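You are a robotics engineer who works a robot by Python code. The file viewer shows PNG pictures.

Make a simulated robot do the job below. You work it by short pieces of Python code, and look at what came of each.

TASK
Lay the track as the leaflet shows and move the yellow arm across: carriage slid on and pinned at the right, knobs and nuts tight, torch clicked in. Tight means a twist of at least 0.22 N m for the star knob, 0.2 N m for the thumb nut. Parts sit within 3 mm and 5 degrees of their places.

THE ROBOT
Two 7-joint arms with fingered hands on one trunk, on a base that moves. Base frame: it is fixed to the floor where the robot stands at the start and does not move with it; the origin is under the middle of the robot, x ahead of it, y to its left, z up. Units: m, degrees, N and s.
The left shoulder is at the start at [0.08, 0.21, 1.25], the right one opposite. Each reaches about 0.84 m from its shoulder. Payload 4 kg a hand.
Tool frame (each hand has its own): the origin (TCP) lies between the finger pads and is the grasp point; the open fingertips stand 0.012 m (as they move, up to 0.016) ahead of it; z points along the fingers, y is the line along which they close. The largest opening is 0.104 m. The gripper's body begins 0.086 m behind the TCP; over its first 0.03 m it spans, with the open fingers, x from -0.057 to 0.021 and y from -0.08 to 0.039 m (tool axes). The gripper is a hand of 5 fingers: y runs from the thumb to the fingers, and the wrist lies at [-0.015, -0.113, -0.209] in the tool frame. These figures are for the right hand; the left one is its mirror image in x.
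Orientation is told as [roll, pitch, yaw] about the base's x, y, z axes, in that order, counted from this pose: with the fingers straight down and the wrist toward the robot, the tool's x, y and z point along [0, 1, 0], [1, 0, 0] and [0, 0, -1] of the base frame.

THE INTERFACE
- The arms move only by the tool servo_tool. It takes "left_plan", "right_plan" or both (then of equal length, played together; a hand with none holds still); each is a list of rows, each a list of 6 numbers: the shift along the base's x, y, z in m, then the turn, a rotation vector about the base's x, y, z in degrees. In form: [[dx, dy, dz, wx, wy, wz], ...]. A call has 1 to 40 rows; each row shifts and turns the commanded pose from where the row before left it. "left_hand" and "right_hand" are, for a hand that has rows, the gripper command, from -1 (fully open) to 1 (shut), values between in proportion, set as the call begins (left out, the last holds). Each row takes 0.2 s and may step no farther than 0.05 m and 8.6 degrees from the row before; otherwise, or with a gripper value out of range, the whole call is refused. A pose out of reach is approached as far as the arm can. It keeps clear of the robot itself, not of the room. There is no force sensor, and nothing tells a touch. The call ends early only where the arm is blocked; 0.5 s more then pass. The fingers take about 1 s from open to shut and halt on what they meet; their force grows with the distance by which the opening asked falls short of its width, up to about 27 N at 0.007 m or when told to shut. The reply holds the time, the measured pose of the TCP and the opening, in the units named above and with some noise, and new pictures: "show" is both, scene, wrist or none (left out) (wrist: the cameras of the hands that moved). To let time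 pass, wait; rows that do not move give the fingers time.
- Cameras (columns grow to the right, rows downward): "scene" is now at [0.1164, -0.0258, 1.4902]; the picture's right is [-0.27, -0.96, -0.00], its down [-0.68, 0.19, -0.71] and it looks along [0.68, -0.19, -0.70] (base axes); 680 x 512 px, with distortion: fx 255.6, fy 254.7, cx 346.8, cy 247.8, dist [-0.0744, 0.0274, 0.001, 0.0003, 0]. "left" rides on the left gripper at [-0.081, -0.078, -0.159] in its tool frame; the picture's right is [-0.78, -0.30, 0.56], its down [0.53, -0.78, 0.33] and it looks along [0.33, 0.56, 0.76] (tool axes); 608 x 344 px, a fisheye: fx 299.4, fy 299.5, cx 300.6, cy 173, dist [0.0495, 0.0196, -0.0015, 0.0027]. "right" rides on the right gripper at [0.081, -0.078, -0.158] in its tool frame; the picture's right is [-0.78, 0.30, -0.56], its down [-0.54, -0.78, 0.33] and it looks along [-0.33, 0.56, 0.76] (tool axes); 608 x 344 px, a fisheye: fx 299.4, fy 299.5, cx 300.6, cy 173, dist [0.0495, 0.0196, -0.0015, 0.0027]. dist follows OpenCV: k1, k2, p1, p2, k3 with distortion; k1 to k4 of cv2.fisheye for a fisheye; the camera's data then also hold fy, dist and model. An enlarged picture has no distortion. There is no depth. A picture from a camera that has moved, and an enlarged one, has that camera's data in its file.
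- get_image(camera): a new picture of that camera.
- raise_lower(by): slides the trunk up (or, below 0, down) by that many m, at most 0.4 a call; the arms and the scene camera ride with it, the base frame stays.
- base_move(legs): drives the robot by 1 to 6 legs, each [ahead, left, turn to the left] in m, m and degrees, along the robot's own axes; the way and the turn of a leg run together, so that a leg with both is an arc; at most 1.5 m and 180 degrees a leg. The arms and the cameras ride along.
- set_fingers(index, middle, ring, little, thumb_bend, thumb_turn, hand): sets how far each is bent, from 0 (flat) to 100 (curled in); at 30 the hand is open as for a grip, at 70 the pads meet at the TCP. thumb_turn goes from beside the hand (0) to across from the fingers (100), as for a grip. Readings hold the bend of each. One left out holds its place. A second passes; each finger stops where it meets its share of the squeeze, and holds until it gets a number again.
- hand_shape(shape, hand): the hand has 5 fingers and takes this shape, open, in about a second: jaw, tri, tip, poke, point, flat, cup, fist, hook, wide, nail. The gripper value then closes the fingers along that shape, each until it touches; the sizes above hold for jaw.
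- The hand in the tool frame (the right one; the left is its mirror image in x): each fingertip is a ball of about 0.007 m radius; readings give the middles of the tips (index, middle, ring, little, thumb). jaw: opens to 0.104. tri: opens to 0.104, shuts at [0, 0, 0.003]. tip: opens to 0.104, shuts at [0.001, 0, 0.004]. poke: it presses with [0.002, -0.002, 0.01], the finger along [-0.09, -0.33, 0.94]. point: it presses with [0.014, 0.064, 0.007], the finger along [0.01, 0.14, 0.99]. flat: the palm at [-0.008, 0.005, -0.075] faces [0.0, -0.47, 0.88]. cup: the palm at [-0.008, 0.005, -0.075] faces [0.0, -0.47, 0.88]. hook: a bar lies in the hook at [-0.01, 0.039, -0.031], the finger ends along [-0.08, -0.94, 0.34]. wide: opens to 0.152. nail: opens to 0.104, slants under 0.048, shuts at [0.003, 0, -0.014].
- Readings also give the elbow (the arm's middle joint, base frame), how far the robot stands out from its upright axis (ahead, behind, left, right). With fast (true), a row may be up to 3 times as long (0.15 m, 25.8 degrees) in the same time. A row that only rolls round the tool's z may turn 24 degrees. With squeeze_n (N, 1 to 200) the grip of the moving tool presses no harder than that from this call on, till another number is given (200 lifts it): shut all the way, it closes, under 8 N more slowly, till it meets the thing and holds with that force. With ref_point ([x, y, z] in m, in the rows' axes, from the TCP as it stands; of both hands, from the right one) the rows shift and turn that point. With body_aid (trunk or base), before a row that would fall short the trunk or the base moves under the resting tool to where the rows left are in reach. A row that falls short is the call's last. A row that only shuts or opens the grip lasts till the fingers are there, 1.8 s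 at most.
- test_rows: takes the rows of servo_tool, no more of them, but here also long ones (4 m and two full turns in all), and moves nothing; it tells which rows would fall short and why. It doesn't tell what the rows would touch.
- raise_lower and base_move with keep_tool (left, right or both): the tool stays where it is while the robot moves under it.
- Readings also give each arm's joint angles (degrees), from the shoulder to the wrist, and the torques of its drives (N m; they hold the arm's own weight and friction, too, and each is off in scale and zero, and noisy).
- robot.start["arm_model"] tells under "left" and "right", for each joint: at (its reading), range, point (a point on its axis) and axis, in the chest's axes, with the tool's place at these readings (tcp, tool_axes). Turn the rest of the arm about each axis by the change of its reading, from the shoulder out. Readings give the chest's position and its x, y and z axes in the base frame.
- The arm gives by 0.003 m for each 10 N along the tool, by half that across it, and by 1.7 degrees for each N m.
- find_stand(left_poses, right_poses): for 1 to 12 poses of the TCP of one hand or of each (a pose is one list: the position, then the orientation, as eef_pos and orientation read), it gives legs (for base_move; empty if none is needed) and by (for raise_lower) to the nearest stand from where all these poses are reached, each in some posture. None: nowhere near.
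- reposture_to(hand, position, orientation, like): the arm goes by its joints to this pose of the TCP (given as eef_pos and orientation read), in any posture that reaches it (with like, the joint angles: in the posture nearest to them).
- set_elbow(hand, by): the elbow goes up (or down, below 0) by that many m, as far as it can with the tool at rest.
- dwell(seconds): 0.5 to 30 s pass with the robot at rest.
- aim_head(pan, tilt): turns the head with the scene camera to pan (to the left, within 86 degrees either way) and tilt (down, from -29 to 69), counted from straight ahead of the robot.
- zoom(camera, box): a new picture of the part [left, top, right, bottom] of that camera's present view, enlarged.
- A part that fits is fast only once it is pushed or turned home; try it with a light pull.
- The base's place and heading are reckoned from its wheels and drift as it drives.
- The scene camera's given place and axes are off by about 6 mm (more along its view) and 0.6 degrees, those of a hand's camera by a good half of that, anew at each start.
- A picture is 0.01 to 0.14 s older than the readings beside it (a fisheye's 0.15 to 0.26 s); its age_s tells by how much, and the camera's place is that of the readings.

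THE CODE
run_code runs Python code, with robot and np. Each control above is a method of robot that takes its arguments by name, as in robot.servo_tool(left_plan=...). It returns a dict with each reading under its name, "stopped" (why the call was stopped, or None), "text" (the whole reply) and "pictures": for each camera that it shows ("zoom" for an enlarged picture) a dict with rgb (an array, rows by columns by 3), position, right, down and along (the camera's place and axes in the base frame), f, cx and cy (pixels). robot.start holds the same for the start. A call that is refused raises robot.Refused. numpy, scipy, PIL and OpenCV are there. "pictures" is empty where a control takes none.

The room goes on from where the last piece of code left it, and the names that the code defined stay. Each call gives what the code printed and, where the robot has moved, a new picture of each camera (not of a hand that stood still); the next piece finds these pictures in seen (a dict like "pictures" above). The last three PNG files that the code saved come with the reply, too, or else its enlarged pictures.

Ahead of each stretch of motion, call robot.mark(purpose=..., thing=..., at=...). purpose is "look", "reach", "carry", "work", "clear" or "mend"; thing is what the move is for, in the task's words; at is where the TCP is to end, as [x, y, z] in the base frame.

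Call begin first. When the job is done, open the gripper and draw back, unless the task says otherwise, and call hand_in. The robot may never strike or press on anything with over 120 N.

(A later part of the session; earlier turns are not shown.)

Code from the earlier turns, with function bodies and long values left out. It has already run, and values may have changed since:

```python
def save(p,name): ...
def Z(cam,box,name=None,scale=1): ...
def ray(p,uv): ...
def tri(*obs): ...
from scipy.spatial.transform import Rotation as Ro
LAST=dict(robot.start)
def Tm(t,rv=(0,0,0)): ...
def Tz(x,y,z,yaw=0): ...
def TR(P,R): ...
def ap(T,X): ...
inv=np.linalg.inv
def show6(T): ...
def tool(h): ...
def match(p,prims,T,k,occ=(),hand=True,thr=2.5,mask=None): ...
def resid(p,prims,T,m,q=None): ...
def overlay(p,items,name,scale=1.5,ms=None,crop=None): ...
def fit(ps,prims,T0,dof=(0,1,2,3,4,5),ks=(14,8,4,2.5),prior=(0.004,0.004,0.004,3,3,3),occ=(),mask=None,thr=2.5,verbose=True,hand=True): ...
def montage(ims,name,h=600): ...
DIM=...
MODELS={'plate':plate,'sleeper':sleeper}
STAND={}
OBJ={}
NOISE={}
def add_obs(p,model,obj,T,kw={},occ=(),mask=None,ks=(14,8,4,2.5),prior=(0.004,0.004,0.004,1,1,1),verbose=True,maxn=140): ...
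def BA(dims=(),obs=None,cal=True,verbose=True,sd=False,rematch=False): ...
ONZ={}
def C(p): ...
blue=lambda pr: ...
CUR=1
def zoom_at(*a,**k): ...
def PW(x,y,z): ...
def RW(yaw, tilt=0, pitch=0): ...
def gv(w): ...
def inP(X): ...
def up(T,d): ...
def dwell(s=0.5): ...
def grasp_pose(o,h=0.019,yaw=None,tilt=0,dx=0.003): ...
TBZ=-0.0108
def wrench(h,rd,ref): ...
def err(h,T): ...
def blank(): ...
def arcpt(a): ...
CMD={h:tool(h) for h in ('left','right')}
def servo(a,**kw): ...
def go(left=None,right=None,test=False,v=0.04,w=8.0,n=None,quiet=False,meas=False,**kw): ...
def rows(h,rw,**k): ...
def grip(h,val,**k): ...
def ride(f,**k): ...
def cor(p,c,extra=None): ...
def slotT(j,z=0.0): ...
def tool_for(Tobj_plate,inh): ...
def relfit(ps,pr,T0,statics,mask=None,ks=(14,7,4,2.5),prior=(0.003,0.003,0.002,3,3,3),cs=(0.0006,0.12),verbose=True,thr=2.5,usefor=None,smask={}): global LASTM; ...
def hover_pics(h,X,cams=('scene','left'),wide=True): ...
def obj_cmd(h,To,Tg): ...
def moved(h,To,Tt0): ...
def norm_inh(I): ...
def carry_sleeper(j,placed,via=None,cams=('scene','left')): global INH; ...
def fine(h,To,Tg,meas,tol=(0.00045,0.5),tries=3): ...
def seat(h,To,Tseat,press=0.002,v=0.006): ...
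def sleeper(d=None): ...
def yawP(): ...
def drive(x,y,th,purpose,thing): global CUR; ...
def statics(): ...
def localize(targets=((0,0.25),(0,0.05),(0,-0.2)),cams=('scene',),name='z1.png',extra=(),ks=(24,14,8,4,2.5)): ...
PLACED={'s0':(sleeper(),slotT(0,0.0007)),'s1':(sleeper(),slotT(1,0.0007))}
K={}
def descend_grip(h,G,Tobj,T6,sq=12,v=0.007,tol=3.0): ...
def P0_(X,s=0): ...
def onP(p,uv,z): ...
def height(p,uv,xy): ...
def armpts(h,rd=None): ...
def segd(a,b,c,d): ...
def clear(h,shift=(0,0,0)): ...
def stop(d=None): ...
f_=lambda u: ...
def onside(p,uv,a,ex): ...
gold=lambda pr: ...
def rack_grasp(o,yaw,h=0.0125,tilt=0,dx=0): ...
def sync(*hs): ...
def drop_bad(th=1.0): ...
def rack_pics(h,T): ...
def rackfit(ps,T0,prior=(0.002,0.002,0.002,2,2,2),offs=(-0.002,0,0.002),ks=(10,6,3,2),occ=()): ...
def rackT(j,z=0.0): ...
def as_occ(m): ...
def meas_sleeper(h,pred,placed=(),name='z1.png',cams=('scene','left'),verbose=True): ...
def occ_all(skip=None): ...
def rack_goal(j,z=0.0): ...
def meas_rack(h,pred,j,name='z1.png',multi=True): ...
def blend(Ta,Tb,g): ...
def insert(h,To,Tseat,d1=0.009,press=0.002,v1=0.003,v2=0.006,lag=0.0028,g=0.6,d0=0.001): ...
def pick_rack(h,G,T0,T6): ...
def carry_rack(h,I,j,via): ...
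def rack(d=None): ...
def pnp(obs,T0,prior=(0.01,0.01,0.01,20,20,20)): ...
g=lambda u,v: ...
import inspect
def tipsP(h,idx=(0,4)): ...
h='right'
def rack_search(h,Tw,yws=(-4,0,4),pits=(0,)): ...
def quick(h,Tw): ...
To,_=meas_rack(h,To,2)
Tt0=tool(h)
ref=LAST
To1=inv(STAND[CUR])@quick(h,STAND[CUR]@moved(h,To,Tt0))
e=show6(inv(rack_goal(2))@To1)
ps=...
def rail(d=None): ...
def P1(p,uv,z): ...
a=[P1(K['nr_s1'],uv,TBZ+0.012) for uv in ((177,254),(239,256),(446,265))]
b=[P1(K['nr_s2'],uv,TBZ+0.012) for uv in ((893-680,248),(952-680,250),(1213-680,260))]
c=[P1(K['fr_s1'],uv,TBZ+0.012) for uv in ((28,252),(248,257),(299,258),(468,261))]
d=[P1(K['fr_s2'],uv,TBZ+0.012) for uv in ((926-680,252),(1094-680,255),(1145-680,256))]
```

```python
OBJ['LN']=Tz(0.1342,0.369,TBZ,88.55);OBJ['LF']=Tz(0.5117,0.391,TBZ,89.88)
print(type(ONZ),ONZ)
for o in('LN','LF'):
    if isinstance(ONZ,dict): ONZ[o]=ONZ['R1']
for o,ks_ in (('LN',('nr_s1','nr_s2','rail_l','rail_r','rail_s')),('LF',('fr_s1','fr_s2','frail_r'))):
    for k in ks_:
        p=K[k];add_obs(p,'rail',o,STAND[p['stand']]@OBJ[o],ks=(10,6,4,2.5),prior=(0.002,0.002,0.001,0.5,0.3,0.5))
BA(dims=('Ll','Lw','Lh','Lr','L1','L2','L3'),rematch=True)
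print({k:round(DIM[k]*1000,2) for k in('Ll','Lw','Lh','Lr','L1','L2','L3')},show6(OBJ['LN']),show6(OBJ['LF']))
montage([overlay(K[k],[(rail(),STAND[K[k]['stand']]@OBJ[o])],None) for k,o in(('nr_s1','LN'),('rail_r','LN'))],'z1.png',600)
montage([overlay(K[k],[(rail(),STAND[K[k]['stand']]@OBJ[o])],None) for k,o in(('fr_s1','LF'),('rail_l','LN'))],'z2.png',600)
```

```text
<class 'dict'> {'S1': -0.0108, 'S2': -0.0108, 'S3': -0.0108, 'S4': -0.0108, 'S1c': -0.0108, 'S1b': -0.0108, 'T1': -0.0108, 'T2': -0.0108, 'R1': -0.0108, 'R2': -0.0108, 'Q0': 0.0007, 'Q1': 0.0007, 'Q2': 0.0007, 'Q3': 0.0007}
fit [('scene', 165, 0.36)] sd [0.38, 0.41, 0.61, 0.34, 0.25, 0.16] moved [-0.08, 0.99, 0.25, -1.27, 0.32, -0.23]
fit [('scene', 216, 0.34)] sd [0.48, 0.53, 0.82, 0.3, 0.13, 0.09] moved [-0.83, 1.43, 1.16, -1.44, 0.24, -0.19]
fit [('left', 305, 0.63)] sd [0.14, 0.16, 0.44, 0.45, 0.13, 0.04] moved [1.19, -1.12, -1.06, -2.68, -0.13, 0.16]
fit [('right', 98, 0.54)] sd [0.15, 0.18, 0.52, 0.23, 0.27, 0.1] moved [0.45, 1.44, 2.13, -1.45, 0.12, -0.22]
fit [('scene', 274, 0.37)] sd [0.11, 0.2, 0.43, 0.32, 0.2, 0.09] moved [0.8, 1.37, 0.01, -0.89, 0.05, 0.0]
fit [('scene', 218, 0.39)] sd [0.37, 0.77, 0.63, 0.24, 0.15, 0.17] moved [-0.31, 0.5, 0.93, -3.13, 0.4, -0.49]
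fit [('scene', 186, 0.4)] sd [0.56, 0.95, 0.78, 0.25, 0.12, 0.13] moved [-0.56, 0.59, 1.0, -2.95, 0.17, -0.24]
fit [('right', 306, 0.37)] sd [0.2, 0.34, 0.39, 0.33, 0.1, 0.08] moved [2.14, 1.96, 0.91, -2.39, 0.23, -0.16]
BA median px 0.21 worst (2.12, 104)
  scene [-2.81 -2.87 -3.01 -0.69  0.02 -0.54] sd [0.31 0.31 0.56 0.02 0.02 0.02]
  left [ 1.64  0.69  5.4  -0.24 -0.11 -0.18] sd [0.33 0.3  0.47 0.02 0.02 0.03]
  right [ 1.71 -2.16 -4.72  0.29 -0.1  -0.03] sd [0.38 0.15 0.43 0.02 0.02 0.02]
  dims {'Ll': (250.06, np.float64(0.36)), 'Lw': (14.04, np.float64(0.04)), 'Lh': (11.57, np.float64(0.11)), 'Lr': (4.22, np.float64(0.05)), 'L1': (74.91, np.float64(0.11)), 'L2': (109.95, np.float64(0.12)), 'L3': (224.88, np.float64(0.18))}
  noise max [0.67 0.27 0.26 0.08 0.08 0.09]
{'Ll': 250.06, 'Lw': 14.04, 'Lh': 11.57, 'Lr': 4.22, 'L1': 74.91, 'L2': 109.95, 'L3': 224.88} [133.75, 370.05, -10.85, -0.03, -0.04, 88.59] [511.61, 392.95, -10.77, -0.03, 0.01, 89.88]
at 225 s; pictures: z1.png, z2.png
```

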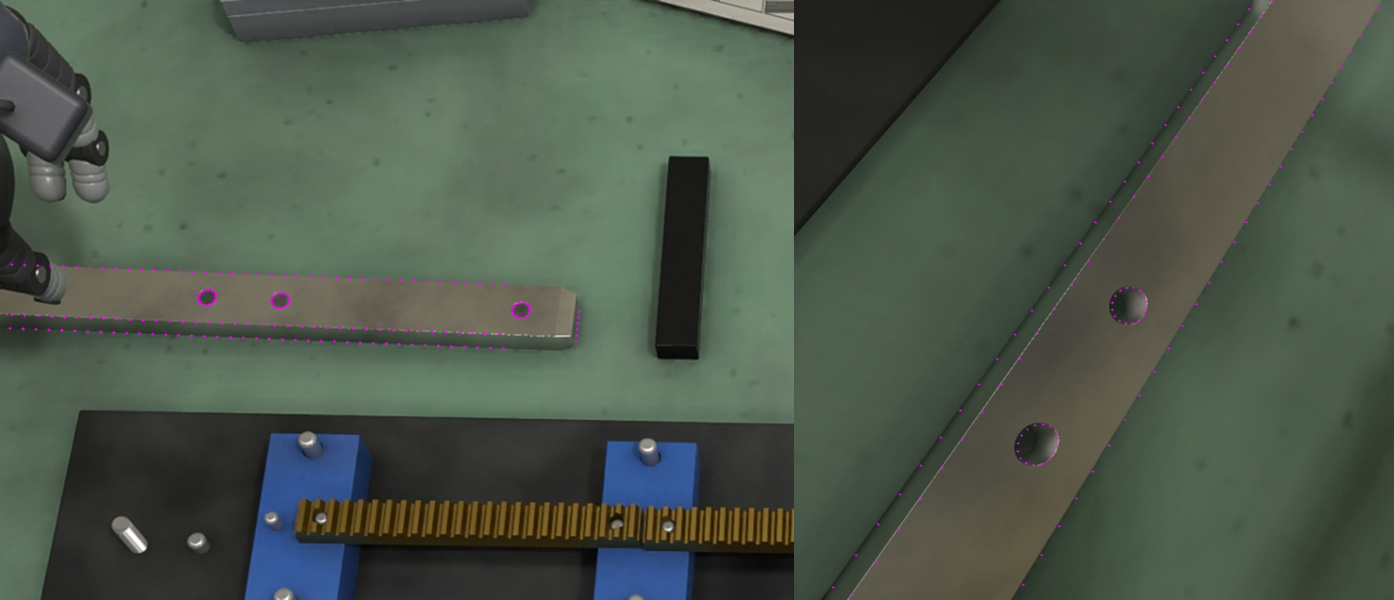

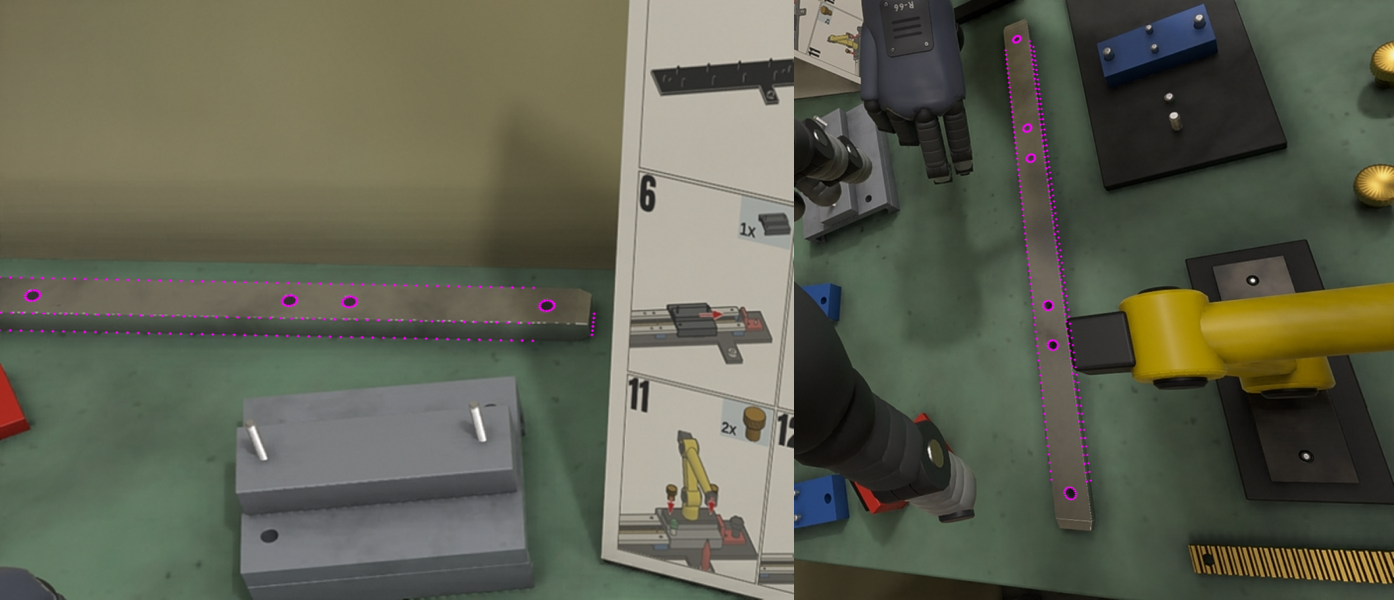

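```python
Tl=tool('left')
pl=zoom_at('left',ap(Tl,[[0,0.06,-0.06],[0,0.0,0.01],[0,0.06,0.0]]),minsz=1.0)
ps_=zoom_at('scene',ap(Tl,[[0,0.05,-0.06],[0,-0.02,0.01]]))
pr=zoom_at('right',ap(tool('right'),[[0,0.06,-0.06],[0,0.0,0.01],[0,0.06,0.0]]),minsz=1.0)
print(LAST['left_fingertips'],LAST['left_bend'],LAST['left_width'])
montage([pl['rgb'],ps_['rgb']],'z1.png',608)
w1=Z('scene',[480,80,600,260]) if False else None
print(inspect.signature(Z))
w1=zoom_at('scene',PW(0.56,-0.75,-0.6),minsz=1.0);w2=zoom_at('scene',PW(0.56,0.75,-0.3),minsz=1.0)
montage([w1['rgb'],w2['rgb']],'z2.png',513)
```

```text
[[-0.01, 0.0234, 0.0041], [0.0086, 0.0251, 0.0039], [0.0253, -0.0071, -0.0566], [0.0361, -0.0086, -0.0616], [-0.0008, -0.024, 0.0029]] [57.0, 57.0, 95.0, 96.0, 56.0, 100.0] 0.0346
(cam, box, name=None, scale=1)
at 225 s; pictures: z1.png, z2.png
```

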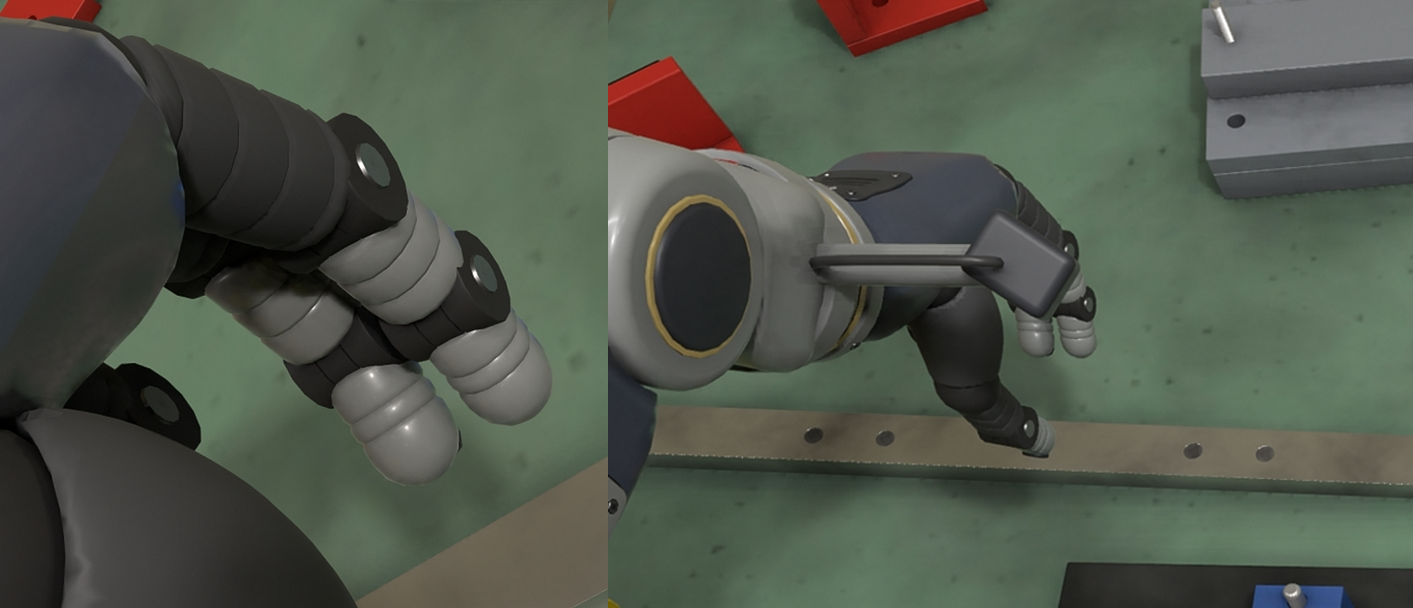

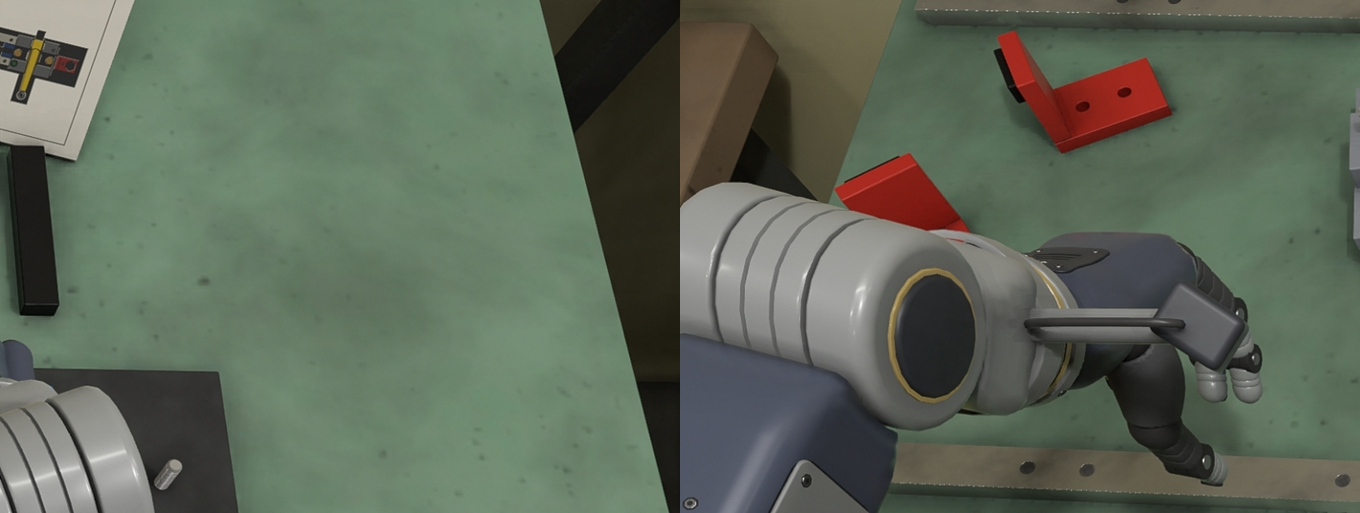

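```python
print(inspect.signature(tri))
def tri2(obs):
    A=np.zeros((3,3));b=np.zeros(3)
    for p,uv in obs:
        q=C(p);d=ray(q,np.array([uv],float))[0];d=d/np.linalg.norm(d);o=inv(STAND[p['stand']])@np.r_[q['position'],1];d=d@STAND[p['stand']][:3,:3]
        M=np.eye(3)-np.outer(d,d);A+=M;b+=M@o[:3]
    return np.linalg.solve(A,b)
k=513/608
for nm,a,b in (('pip',(373,165),((1071-608)*k,251*k)),('dip',(483,272),((1089-608)*k,302*k))):
    X=tri2([(pl,a),(ps_,b)]);print(nm,(ap(inv(Tl),PW(*X))*1000).round(1))
zf=-STAND[CUR][2,3]
w3=zoom_at('scene',PW(0.56,-1.05,zf),minsz=1.0);save(w3,'z1.png')
print(P1(w1,(660,381),zf),P1(w1,(640,381),zf))
print(P1(K['fr_s2'],(890-680,221),TBZ),P1(K['fr_s1'],(20,222),TBZ),P1(K['fr_s1'],(510,230),TBZ))
```

```text
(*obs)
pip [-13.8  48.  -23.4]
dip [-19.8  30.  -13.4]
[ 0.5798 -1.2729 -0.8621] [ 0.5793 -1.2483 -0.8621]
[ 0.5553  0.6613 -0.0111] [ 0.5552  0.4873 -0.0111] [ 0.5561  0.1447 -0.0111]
at 225 s; pictures: z1.png
```

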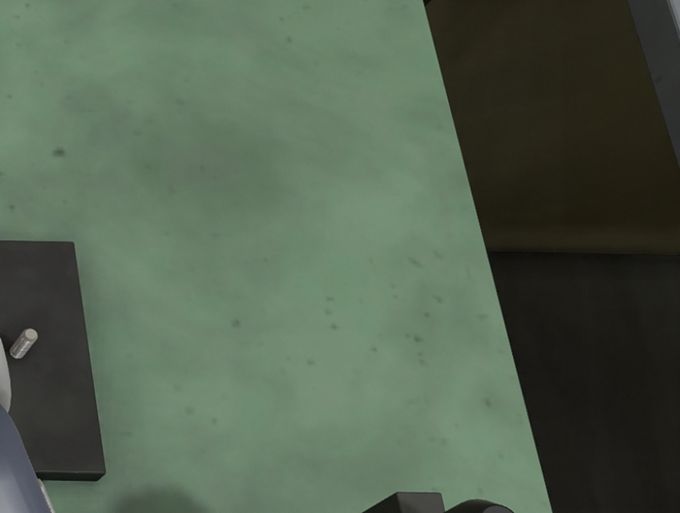

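```python
robot.mark(purpose='clear',thing='rack',at=list(PW(0.0,-0.335,0.075)))
grip('right',gv(0.028))
GL=grasp_pose('LN',h=0.0115,yaw=0,dx=0);HL=up(GL,0.022)
wr=[up(CMD['right'],0.05),TR(PW(0,-0.335,0.075),RW(0))];wl=[up(HL,0.04),HL]
t=go(left=wl,right=wr,test=True)
if t['text'].count('every row')>=1 and 'short' not in t['text']:
    robot.mark(purpose='reach',thing='rail',at=list(GL[:3,3]))
    go(left=wl,right=wr,v=0.03,left_hand=gv(0.044));dwell()
    print(clear('left'),clear('right'))
    T0=STAND[CUR]@OBJ['LN']
    ps=[zoom_at('left',ap(T0,[[-0.12,0,0],[-0.06,0,0.012]])),zoom_at('left',ap(T0,[[-0.04,0,0],[0.04,0,0.012]])),zoom_at('scene',ap(T0,[-0.15,0,0]))]
    T6=fit(ps[:2],rail(),T0,prior=(0.002,0.002,0.001,1,0.3,0.5),ks=(14,8,4,2.5))
    montage([overlay(q,[(rail(),T6)],None) for q in ps],'z1.png',480)
    print((ap(inv(T6),ap(tool('left'),np.array(LAST['left_fingertips'])))*1000).round(1)[[0,1,4]])
```

```text
grip 0.0279 [71.0, 93.0, 96.0, 97.0, 50.0, 100.0] [[2.7, 20.0, -14.1], [-9.1, -4.5, -48.1], [-25.7, -7.8, -56.9], [-37.0, -7.3, -62.4], [2.0, -22.4, -14.9]]
7 rows: every row is in reach
left 
left t 229.1 err [0.3, -0.19, -0.87, 0.2, 0.22, -0.17] w 0.0442 q [62.2, 49.7, -80.7, 58.5, 54.4, -39.7, -6.5] elbow [-0.278, 0.387, 0.293]
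right t 229.1 err [0.53, 0.55, 0.01, 0.19, 0.33, 0.02] w 0.0279 q [0.8, 0.3, 23.5, 104.9, 14.9, -71.4, -24.2] elbow [-0.375, -0.234, 0.188]
{'upper': np.float64(0.123), 'fore': np.float64(0.046), 'hand': np.float64(0.039), 'cam': np.float64(0.157), 'tips': np.float64(0.096)} {'upper': np.float64(0.204), 'fore': np.float64(0.072), 'hand': np.float64(0.067), 'cam': np.float64(0.143), 'tips': np.float64(0.081)}
fit [('left', 58, 0.17), ('left', 28, 0.11)] sd [0.03, 0.1, 0.22, 0.12, 0.14, 0.06] moved [-0.02, -1.16, -2.2, 0.91, -0.13, 0.02]
[[ -9.3 -29.2  29.6]
 [  8.2 -29.9  29.9]
 [  0.   29.8  30.6]]
at 230 s; pictures: scene, right, left, z1.png
```

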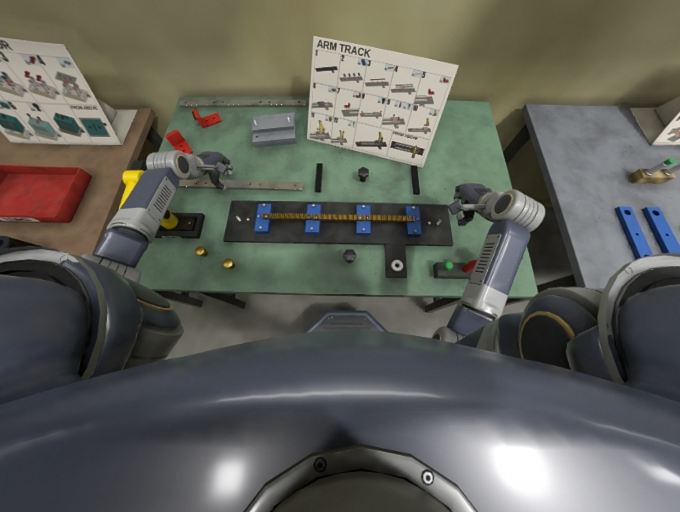

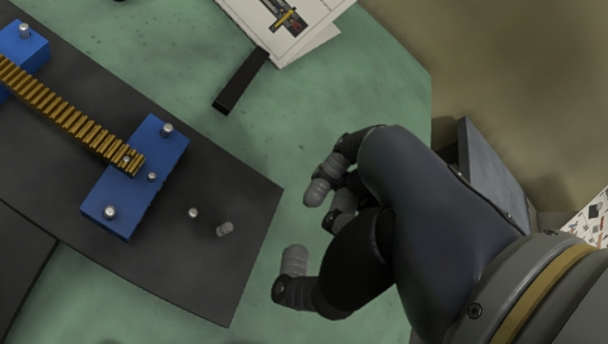

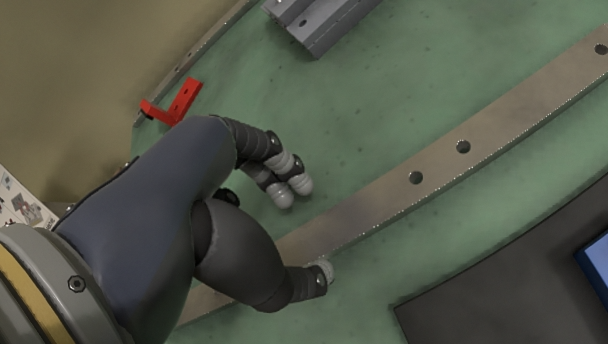

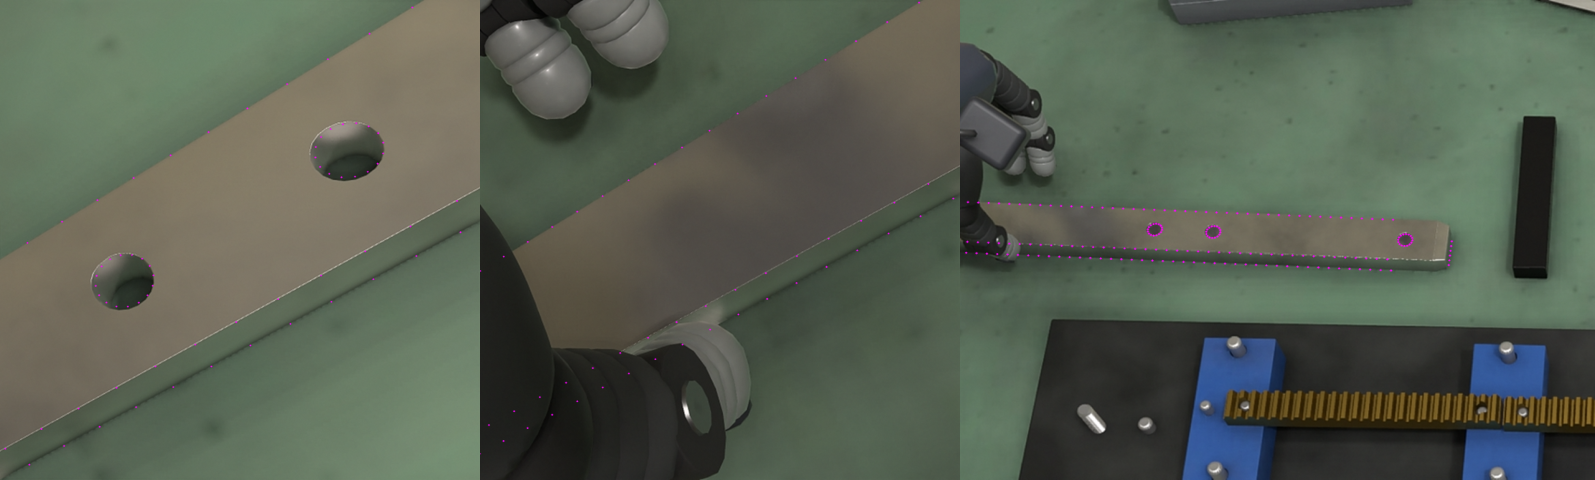

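```python
h='left';ref=LAST
go(left=up(CMD[h],-0.0225),v=0.006);dwell()
print(tipsP(h,(0,1,4)).round(4),wrench(h,LAST,ref)[0].round(1),err(h,CMD[h]))
blank()
```

```text
left t 230.9 err [0.92, -1.98, -0.57, 0.2, 0.22, -0.17] w 0.0442 q [60.4, 48.1, -80.2, 54.4, 55.3, -36.6, -9.0] elbow [-0.271, 0.382, 0.285]
[[ 0.1638  0.359  -0.0052]
 [ 0.164   0.3756 -0.0049]
 [ 0.1042  0.3689 -0.0033]] [ 0.3 -0.6  0.1] [ 0.86 -2.43 -0.57  0.2   0.22 -0.17]
at 231 s; pictures: scene, left, z0.png
```

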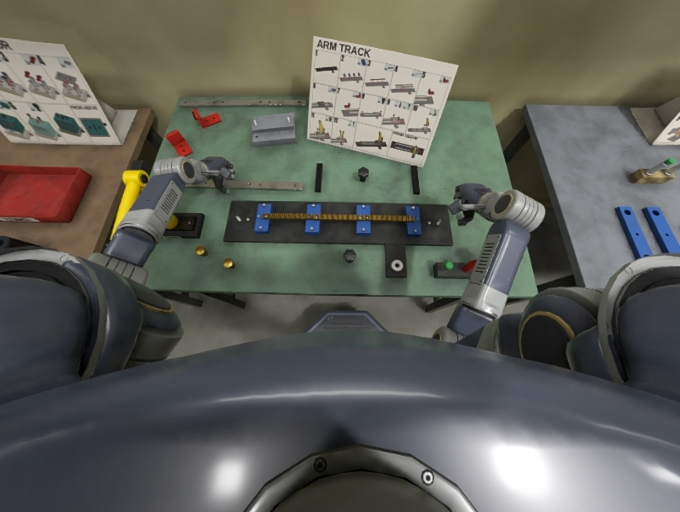

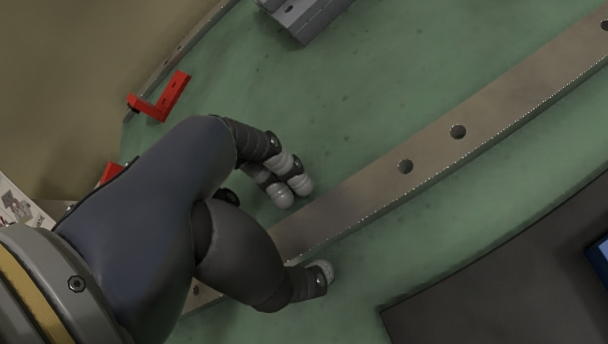

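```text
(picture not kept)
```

```python
Rp=STAND[CUR][:3,:3]
def shift(T,d): return TR(T[:3,3]+STAND[CUR][:3,:3]@np.array(d,float),T[:3,:3])
go(left=shift(CMD[h],(-0.0005,0.002,-0.0012)),v=0.003)
grip(h,1,squeeze_n=25);dwell();ref=LAST
print(tipsP(h,(0,1,4)).round(4))
robot.mark(purpose='carry',thing='rail',at=list(PW(0.038,0,0.033)))
rows(h,[[0,0,0.002],[0,0,0.004],[0,0,0.004],[0,0,0.004]]);dwell()
print(wrench(h,LAST,ref)[0].round(1),err(h,CMD[h]),LAST['left_width'])
def rail_pics(h,T):
    s=-1 if h=='left' else 1
    return [zoom_at(h,ap(T,[[s*0.12,0,0],[s*0.06,0,0.012]])),zoom_at(h,ap(T,[[s*0.04,0,0],[-s*0.04,0,0.012]])),zoom_at(h,ap(T,[[s*0.25,0,0],[s*0.17,0,0.012]]))]
def railfit(ps,T0,prior=(0.002,0.002,0.003,3,1,1),ks=(20,12,6,3,2),pits=(0,),yws=(0,),occ=()):
    out=[]
    for pit in pits:
        for yw in yws:
            T=fit(ps,rail(),T0@Tm((0,0,0),(0,np.radians(pit),np.radians(yw))),prior=prior,ks=ks,verbose=False,occ=occ)
            out.append((sum(np.exp(-0.5*(resid(p,rail(),T,match(p,rail(),T,2,occ))/0.4)**2).sum() for p in ps),T))
    out.sort(key=lambda x:-x[0]);print('rail scores',[round(o[0]) for o in out],'moved',show6(inv(T0)@out[0][1]));return out[0][1]
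Tg=up(T6,0.013);ps=rail_pics(h,Tg)
T7=railfit(ps,Tg,pits=(-1.5,0,1.5));IL=inv(tool(h))@T7
print(show6(inv(STAND[CUR])@T7),(ap(inv(IL),LAST[h+'_fingertips'])*1000).round(1)[[0,1,4]].tolist())
ps.append(zoom_at('scene',ap(T7,[-0.15,0,0])))
montage([overlay(q,[(rail(),T7)],None) for q in (ps[0],ps[2],ps[3])],'z1.png',480)
```

```text
left t 232.1 err [0.93, -1.62, 0.83, 0.2, 0.12, -0.17] w 0.045 q [60.4, 48.2, -80.0, 54.0, 55.9, -36.5, -9.8] elbow [-0.271, 0.382, 0.285]
grip 0.0269 [60.0, 61.0, 95.0, 96.0, 58.0, 100.0] [[-8.7, 20.2, 4.2], [9.8, 17.4, 4.4], [25.3, -7.1, -56.6], [36.1, -8.6, -61.6], [-0.2, -22.6, 2.8]]
[[ 0.1518  0.3607 -0.0046]
 [ 0.1519  0.3786 -0.0041]
 [ 0.1136  0.3709 -0.0035]]
[-3.3 -0.2 -5.1] [ 2.66 -0.5  -0.67  0.2   0.22 -0.17] 0.0194
rail scores [84, 84, 84] moved [0.19, 0.41, -0.65, -0.01, 1.66, -0.56]
[134.5, 370.21, -0.69, 0.87, 1.5, 88.07] [[-7.9, -19.1, 9.3], [9.1, -18.1, 9.5], [0.0, 19.1, 9.9]]
at 235 s; pictures: scene, left, z1.png
```

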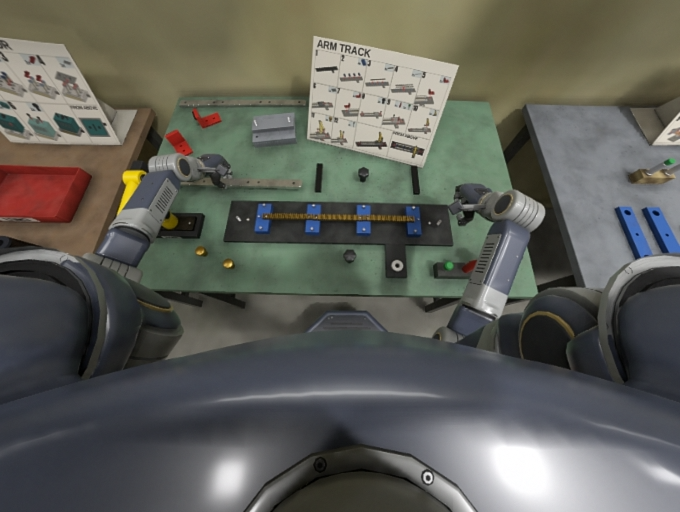

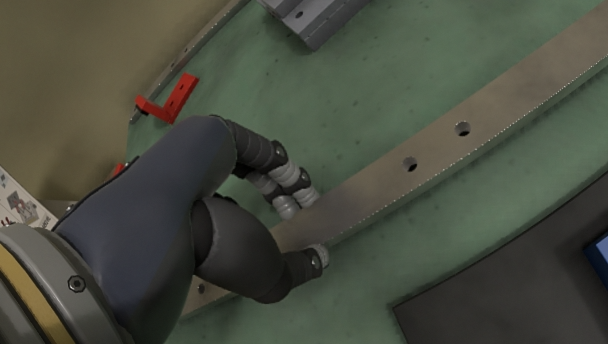

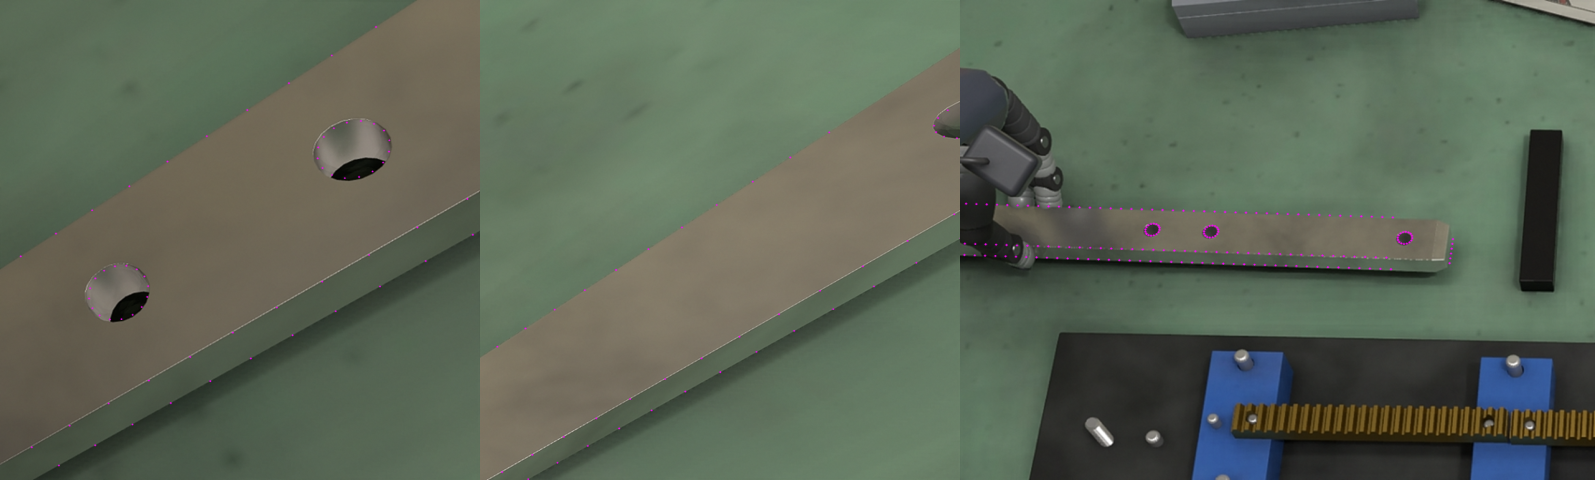

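```python
dwell(1.5)
Tg=tool(h)@IL;ps=rail_pics(h,Tg)
T7=railfit(ps,Tg);IL2=inv(tool(h))@T7
print(show6(inv(IL)@IL2),(ap(inv(IL2),LAST[h+'_fingertips'])*1000).round(1)[[0,1,4]].tolist(),LAST['left_width'])
blank()
```

```text
rail scores [80] moved [0.09, -0.01, -0.09, -0.01, -0.03, -0.09]
[0.09, -0.01, -0.09, -0.01, -0.03, -0.09] [[-8.0, -19.1, 9.3], [9.0, -18.0, 9.6], [-0.1, 19.1, 10.0]] 0.0194
at 237 s; pictures: scene, z0.png
```

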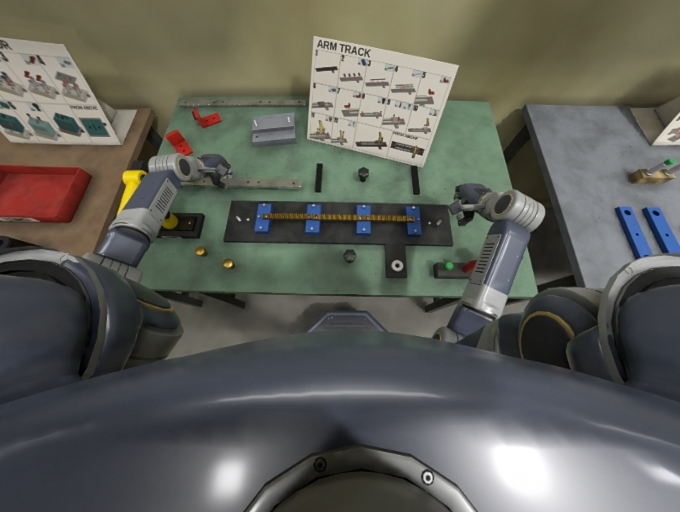

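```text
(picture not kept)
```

```python
def glide_rows(T0,ways,v=0.03,w=6.0,n=None,sm=0.12):
    Ts=[T0]+list(ways);Ps=[T[:3,3] for T in Ts];Rs=[T[:3,:3] for T in Ts]
    rv=[Ro.from_matrix(Rs[i+1]@Rs[i].T).as_rotvec() for i in range(len(ways))]
    c=np.array([max(np.linalg.norm(Ps[i+1]-Ps[i])/v,np.degrees(np.linalg.norm(rv[i]))/w,1e-6) for i in range(len(ways))]);S=np.r_[0,np.cumsum(c)]
    def at(s):
        s=min(max(s,0),S[-1]);i=min(np.searchsorted(S,s,'right')-1,len(ways)-1);f=(s-S[i])/c[i]
        return Ps[i]+f*(Ps[i+1]-Ps[i]),Ro.from_rotvec(rv[i]*f).as_matrix()@Rs[i]
    nn=max(int(np.ceil(S[-1]))+(3 if S[-1]>3 else 1),n or 0)
    k=np.arange(nn);wt=np.minimum(np.minimum(k+1,nn-k)/4.0,1.0);ss=np.cumsum(wt)/wt.sum()*S[-1]
    out=[];Pp,Rp=Ps[0],Rs[0]
    for s in ss:
        r_=min(1.0,s,S[-1]-s);P=np.mean([at(s+d*r_)[0] for d in(-1,-.5,0,.5,1)],0);R=at(s)[1]
        out.append([float(x) for x in np.r_[P-Pp,np.degrees(Ro.from_matrix(R@Rp.T).as_rotvec())]]);Pp,Rp=P,R
    return out
def glide(left=None,right=None,v=0.03,w=6.0,test=False,n=None,quiet=False,**kw):
    W={h:(x if isinstance(x,list) else [x]) for h,x in(('left',left),('right',right)) if x is not None}
    N=max(len(glide_rows(CMD[h],x,v,w,n)) for h,x in W.items());a={h+'_plan':glide_rows(CMD[h],x,v,w,N) for h,x in W.items()}
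    t=robot.test_rows(**a);ok='short' not in t['text'].split('fingertips')[0][:400] and 'every row' in t['text']
    if test or not ok: print(N,'rows:',t['text'][:700].split('fingertips')[0]);return ok
    r=servo(a,**kw)
    if not quiet:
        for h in W: print(h,N,'rows t',r['t'],'err',err(h,CMD[h]).tolist(),'w',r[h+'_width'],'q',r[h+'_joint angles'],'elbow',inP(r[h+'_elbow']).round(3).tolist())
    return True
def rail_goal(s,z=0.0,pit=0.0): return Tz(s*DIM['px'],0,0.0225+z,90)@Tm((0,0,0),(0,np.radians(pit),0))
def meas_rail(h,pred,s,name='z1.png',other=True):
    Tw=STAND[CUR]@pred;NOISE.pop((LAST['t'],h),None);o='right' if h=='left' else 'left';x=s*DIM['px']
    ps=[zoom_at(h,ap(Tw,[[-0.12,0,0],[-0.05,0,0.012]]),minsz=1.3),zoom_at('scene',PW(x,-0.2,0.03)),zoom_at('scene',PW(x,-0.07,0.03)),zoom_at('scene',PW(x,0.22,0.03))]
    if other: ps.append(zoom_at(o,PW(x,-0.22,0.03),minsz=1.3))
    T=railfit(ps,Tw,pits=(-1,0,1),yws=(-1,0,1),ks=(14,8,4,2))
    st=statics()
    To=relfit(ps,rail(),inv(STAND[CUR])@T,st,ks=(10,5,3,2),kobj=4,smask={i:(blue if k[0]=='s' else gold) for i,k in enumerate(['p']+list(PLACED)) if i and k[0] in 'sr'},prior=(0.002,0.002,0.002,2,1,1),verbose=False)
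    if name: montage([overlay(p,[(rail(),STAND[CUR]@To)]+[(a,STAND[CUR]@b) for a,b in st],None) for p in (ps[0],ps[3],ps[1],ps[-1])],name,380)
    print('  off',show6(inv(rail_goal(s))@To),'holes',[((ap(To,[y,0,0])-[x,y,0.0225])*1000).round(1).tolist() for y in(-0.225,-0.075,0.075,0.225)])
    return To,ps
IL=IL2
wy=[tool_for(T,IL) for T in (Tz(0.134,0.35,0.058,89),Tz(0.09,0.10,0.066,90),Tz(-0.03,0.005,0.06,90),rail_goal(-1,0.026))]
if glide(left=wy,v=0.025):
    dwell();To,ps=meas_rail('left',inv(STAND[CUR])@tool('left')@IL,-1)
    I_=inv(tool(h))@STAND[CUR]@To;print((ap(inv(I_),LAST[h+'_fingertips'])*1000).round(1)[[0,1,4]].tolist())
```

```text
left 23 rows t 242.4 err [1.36, -0.11, -0.71, 0.24, 0.08, -0.02] w 0.0193 q [41.8, 22.9, -100.2, 102.3, -11.3, -80.9, 62.1] elbow [-0.284, 0.272, 0.214]
rail scores [239, 238, 237, 237, 237, 236, 197, 159, 156] moved [-0.06, -0.29, 1.29, -0.42, 0.17, 0.1]
  off [-0.23, -1.4, 26.78, -0.22, -0.04, 0.06] holes [[1.6, -0.2, 26.6], [1.5, -0.2, 26.7], [1.3, -0.2, 26.8], [1.2, -0.2, 26.9]]
[[-8.1, -19.0, 7.9], [8.9, -18.0, 8.3], [1.0, 19.0, 8.4]]
at 243 s; pictures: scene, left, z1.png
```

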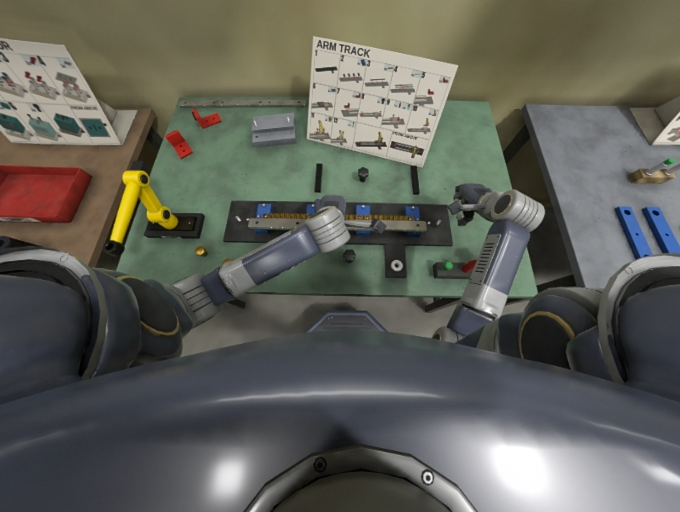

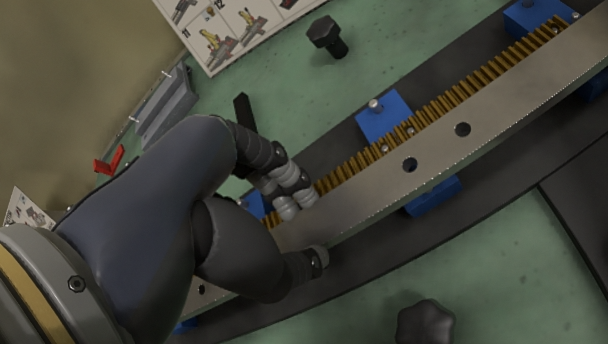

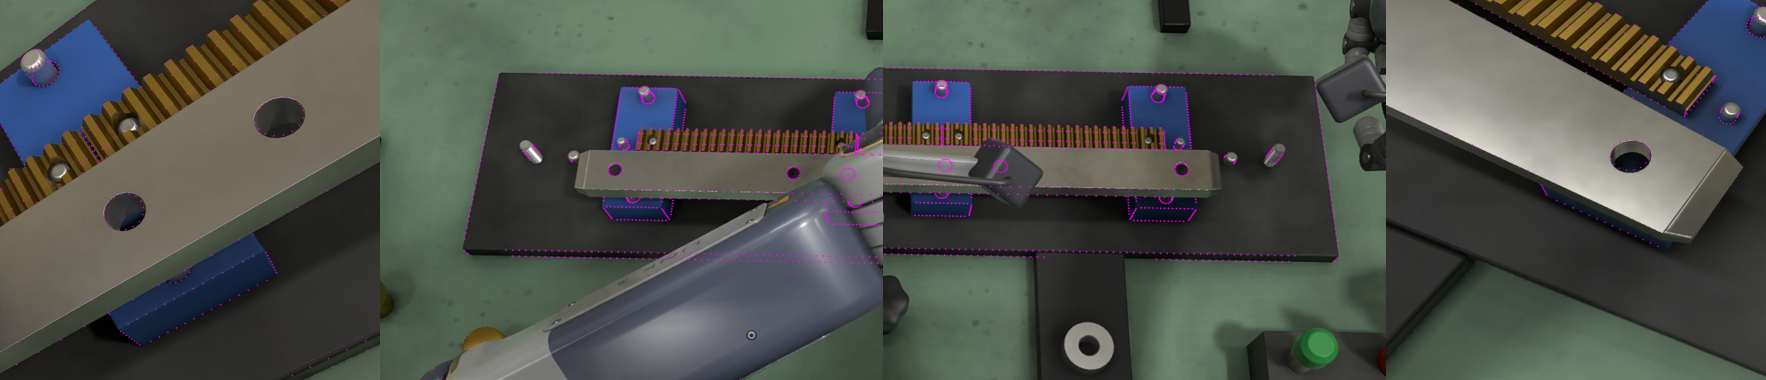

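```python
Tt0=tool(h);Tg=rail_goal(-1,0.0135);Tg[:3,:3]=To[:3,:3]
go(left=obj_cmd(h,To,Tg),v=0.004);dwell()
To,ps=meas_rail(h,moved(h,To,Tt0),-1)
```

```text
left t 244.2 err [0.03, -1.05, -1.22, 0.24, 0.08, -0.02] w 0.019 q [43.9, 22.5, -103.0, 100.8, -12.3, -78.8, 63.4] elbow [-0.293, 0.274, 0.211]
rail scores [243, 242, 239, 239, 225, 99, 95, 88, 54] moved [0.87, -0.44, 1.33, -0.48, -0.36, 0.86]
  off [0.39, 0.63, 13.51, -0.6, -0.27, 0.83] holes [[2.6, 0.4, 12.4], [0.5, 0.4, 13.2], [-1.7, 0.4, 13.9], [-3.9, 0.4, 14.6]]
at 245 s; pictures: scene, left, z1.png
```

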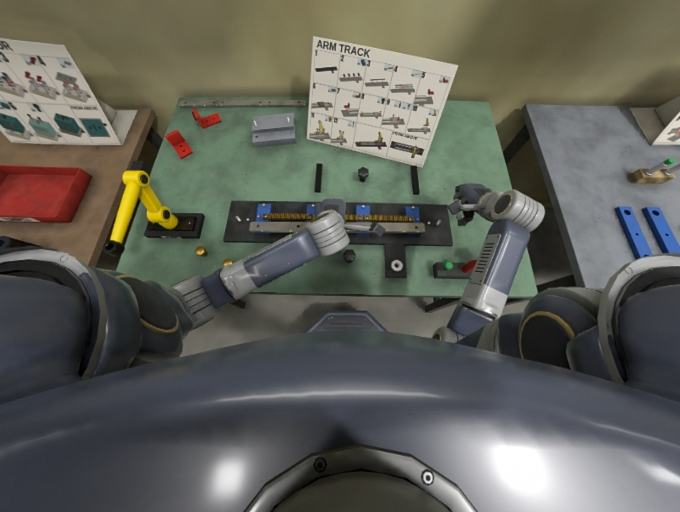

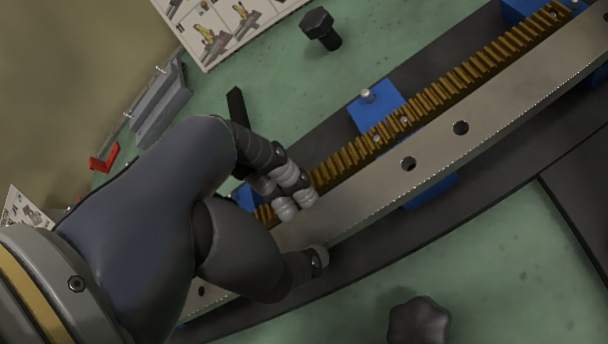

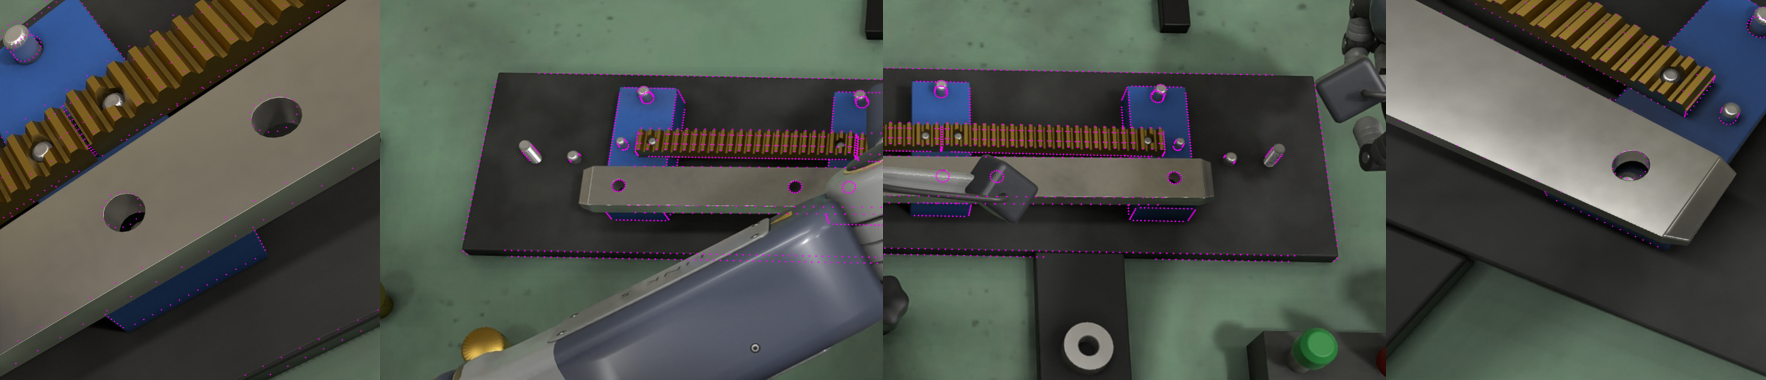

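```python
print(LAST['left_fingertips'],LAST['left_bend'])
for i in range(2):
    dwell();To,ps=meas_rail(h,To,-1,name=None)
print(LAST['left_fingertips'],LAST['left_bend'])
blank()
```

```text
[[-0.0092, 0.0178, 0.0037], [0.0083, 0.0166, 0.004], [0.025, -0.004, -0.065], [0.037, -0.0065, -0.0697], [0.0001, -0.0202, 0.0033]] [62.0, 63.0, 100.0, 100.0, 59.0, 100.0]
rail scores [246, 246, 241, 241, 240, 105, 101, 101, 80] moved [-0.13, 0.01, 0.34, 0.06, -0.14, 0.05]
  off [0.43, 0.63, 13.47, -0.42, -0.32, 0.81] holes [[2.6, 0.5, 12.2], [0.4, 0.4, 13.1], [-1.7, 0.4, 13.9], [-3.8, 0.4, 14.7]]
rail scores [249, 245, 245, 245, 245, 244, 105, 103, 86] moved [-0.16, -0.01, 0.32, -0.16, -0.07, 0.07]
  off [0.41, 0.61, 13.4, -0.49, -0.33, 0.82] holes [[2.6, 0.4, 12.1], [0.5, 0.4, 13.0], [-1.7, 0.4, 13.8], [-3.8, 0.4, 14.7]]
[[-0.0092, 0.0178, 0.0037], [0.0083, 0.0166, 0.004], [0.025, -0.004, -0.065], [0.037, -0.0065, -0.0697], [0.0001, -0.0202, 0.0033]] [62.0, 63.0, 100.0, 100.0, 59.0, 100.0]
at 246 s; pictures: scene, z0.png
```

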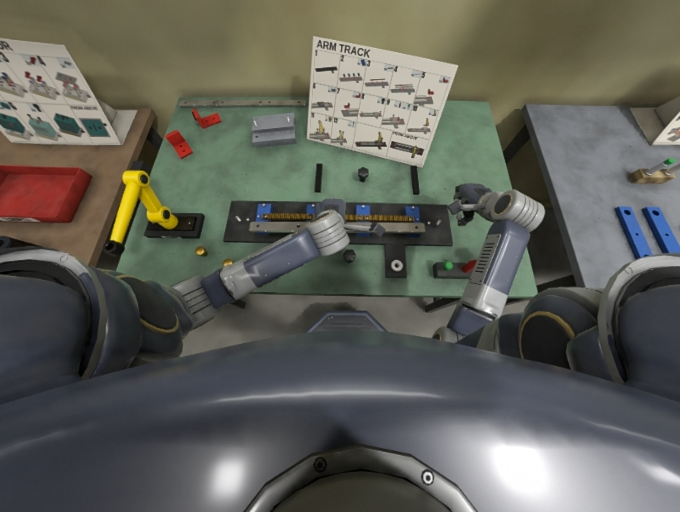

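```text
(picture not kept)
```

```python
Tt0=tool(h);Tg=rail_goal(-1,0.0134,-0.35)
go(left=obj_cmd(h,To,Tg),v=0.001,w=0.25);dwell()
To,ps=meas_rail(h,moved(h,To,Tt0),-1)
```

```text
left t 247.0 err [1.83, -0.3, -1.32, 0.22, 0.28, 0.19] w 0.019 q [42.9, 22.6, -101.6, 100.4, -11.2, -78.8, 62.2] elbow [-0.288, 0.271, 0.21]
rail scores [251, 249, 249, 249, 248, 235, 234, 82, 76] moved [-1.13, 1.54, -0.43, 0.31, 0.33, -0.22]
  off [-0.57, 0.02, 13.3, 0.4, -0.21, 0.21] holes [[0.8, -0.6, 12.5], [0.3, -0.6, 13.0], [-0.3, -0.6, 13.6], [-0.8, -0.6, 14.1]]
at 248 s; pictures: scene, z1.png
```

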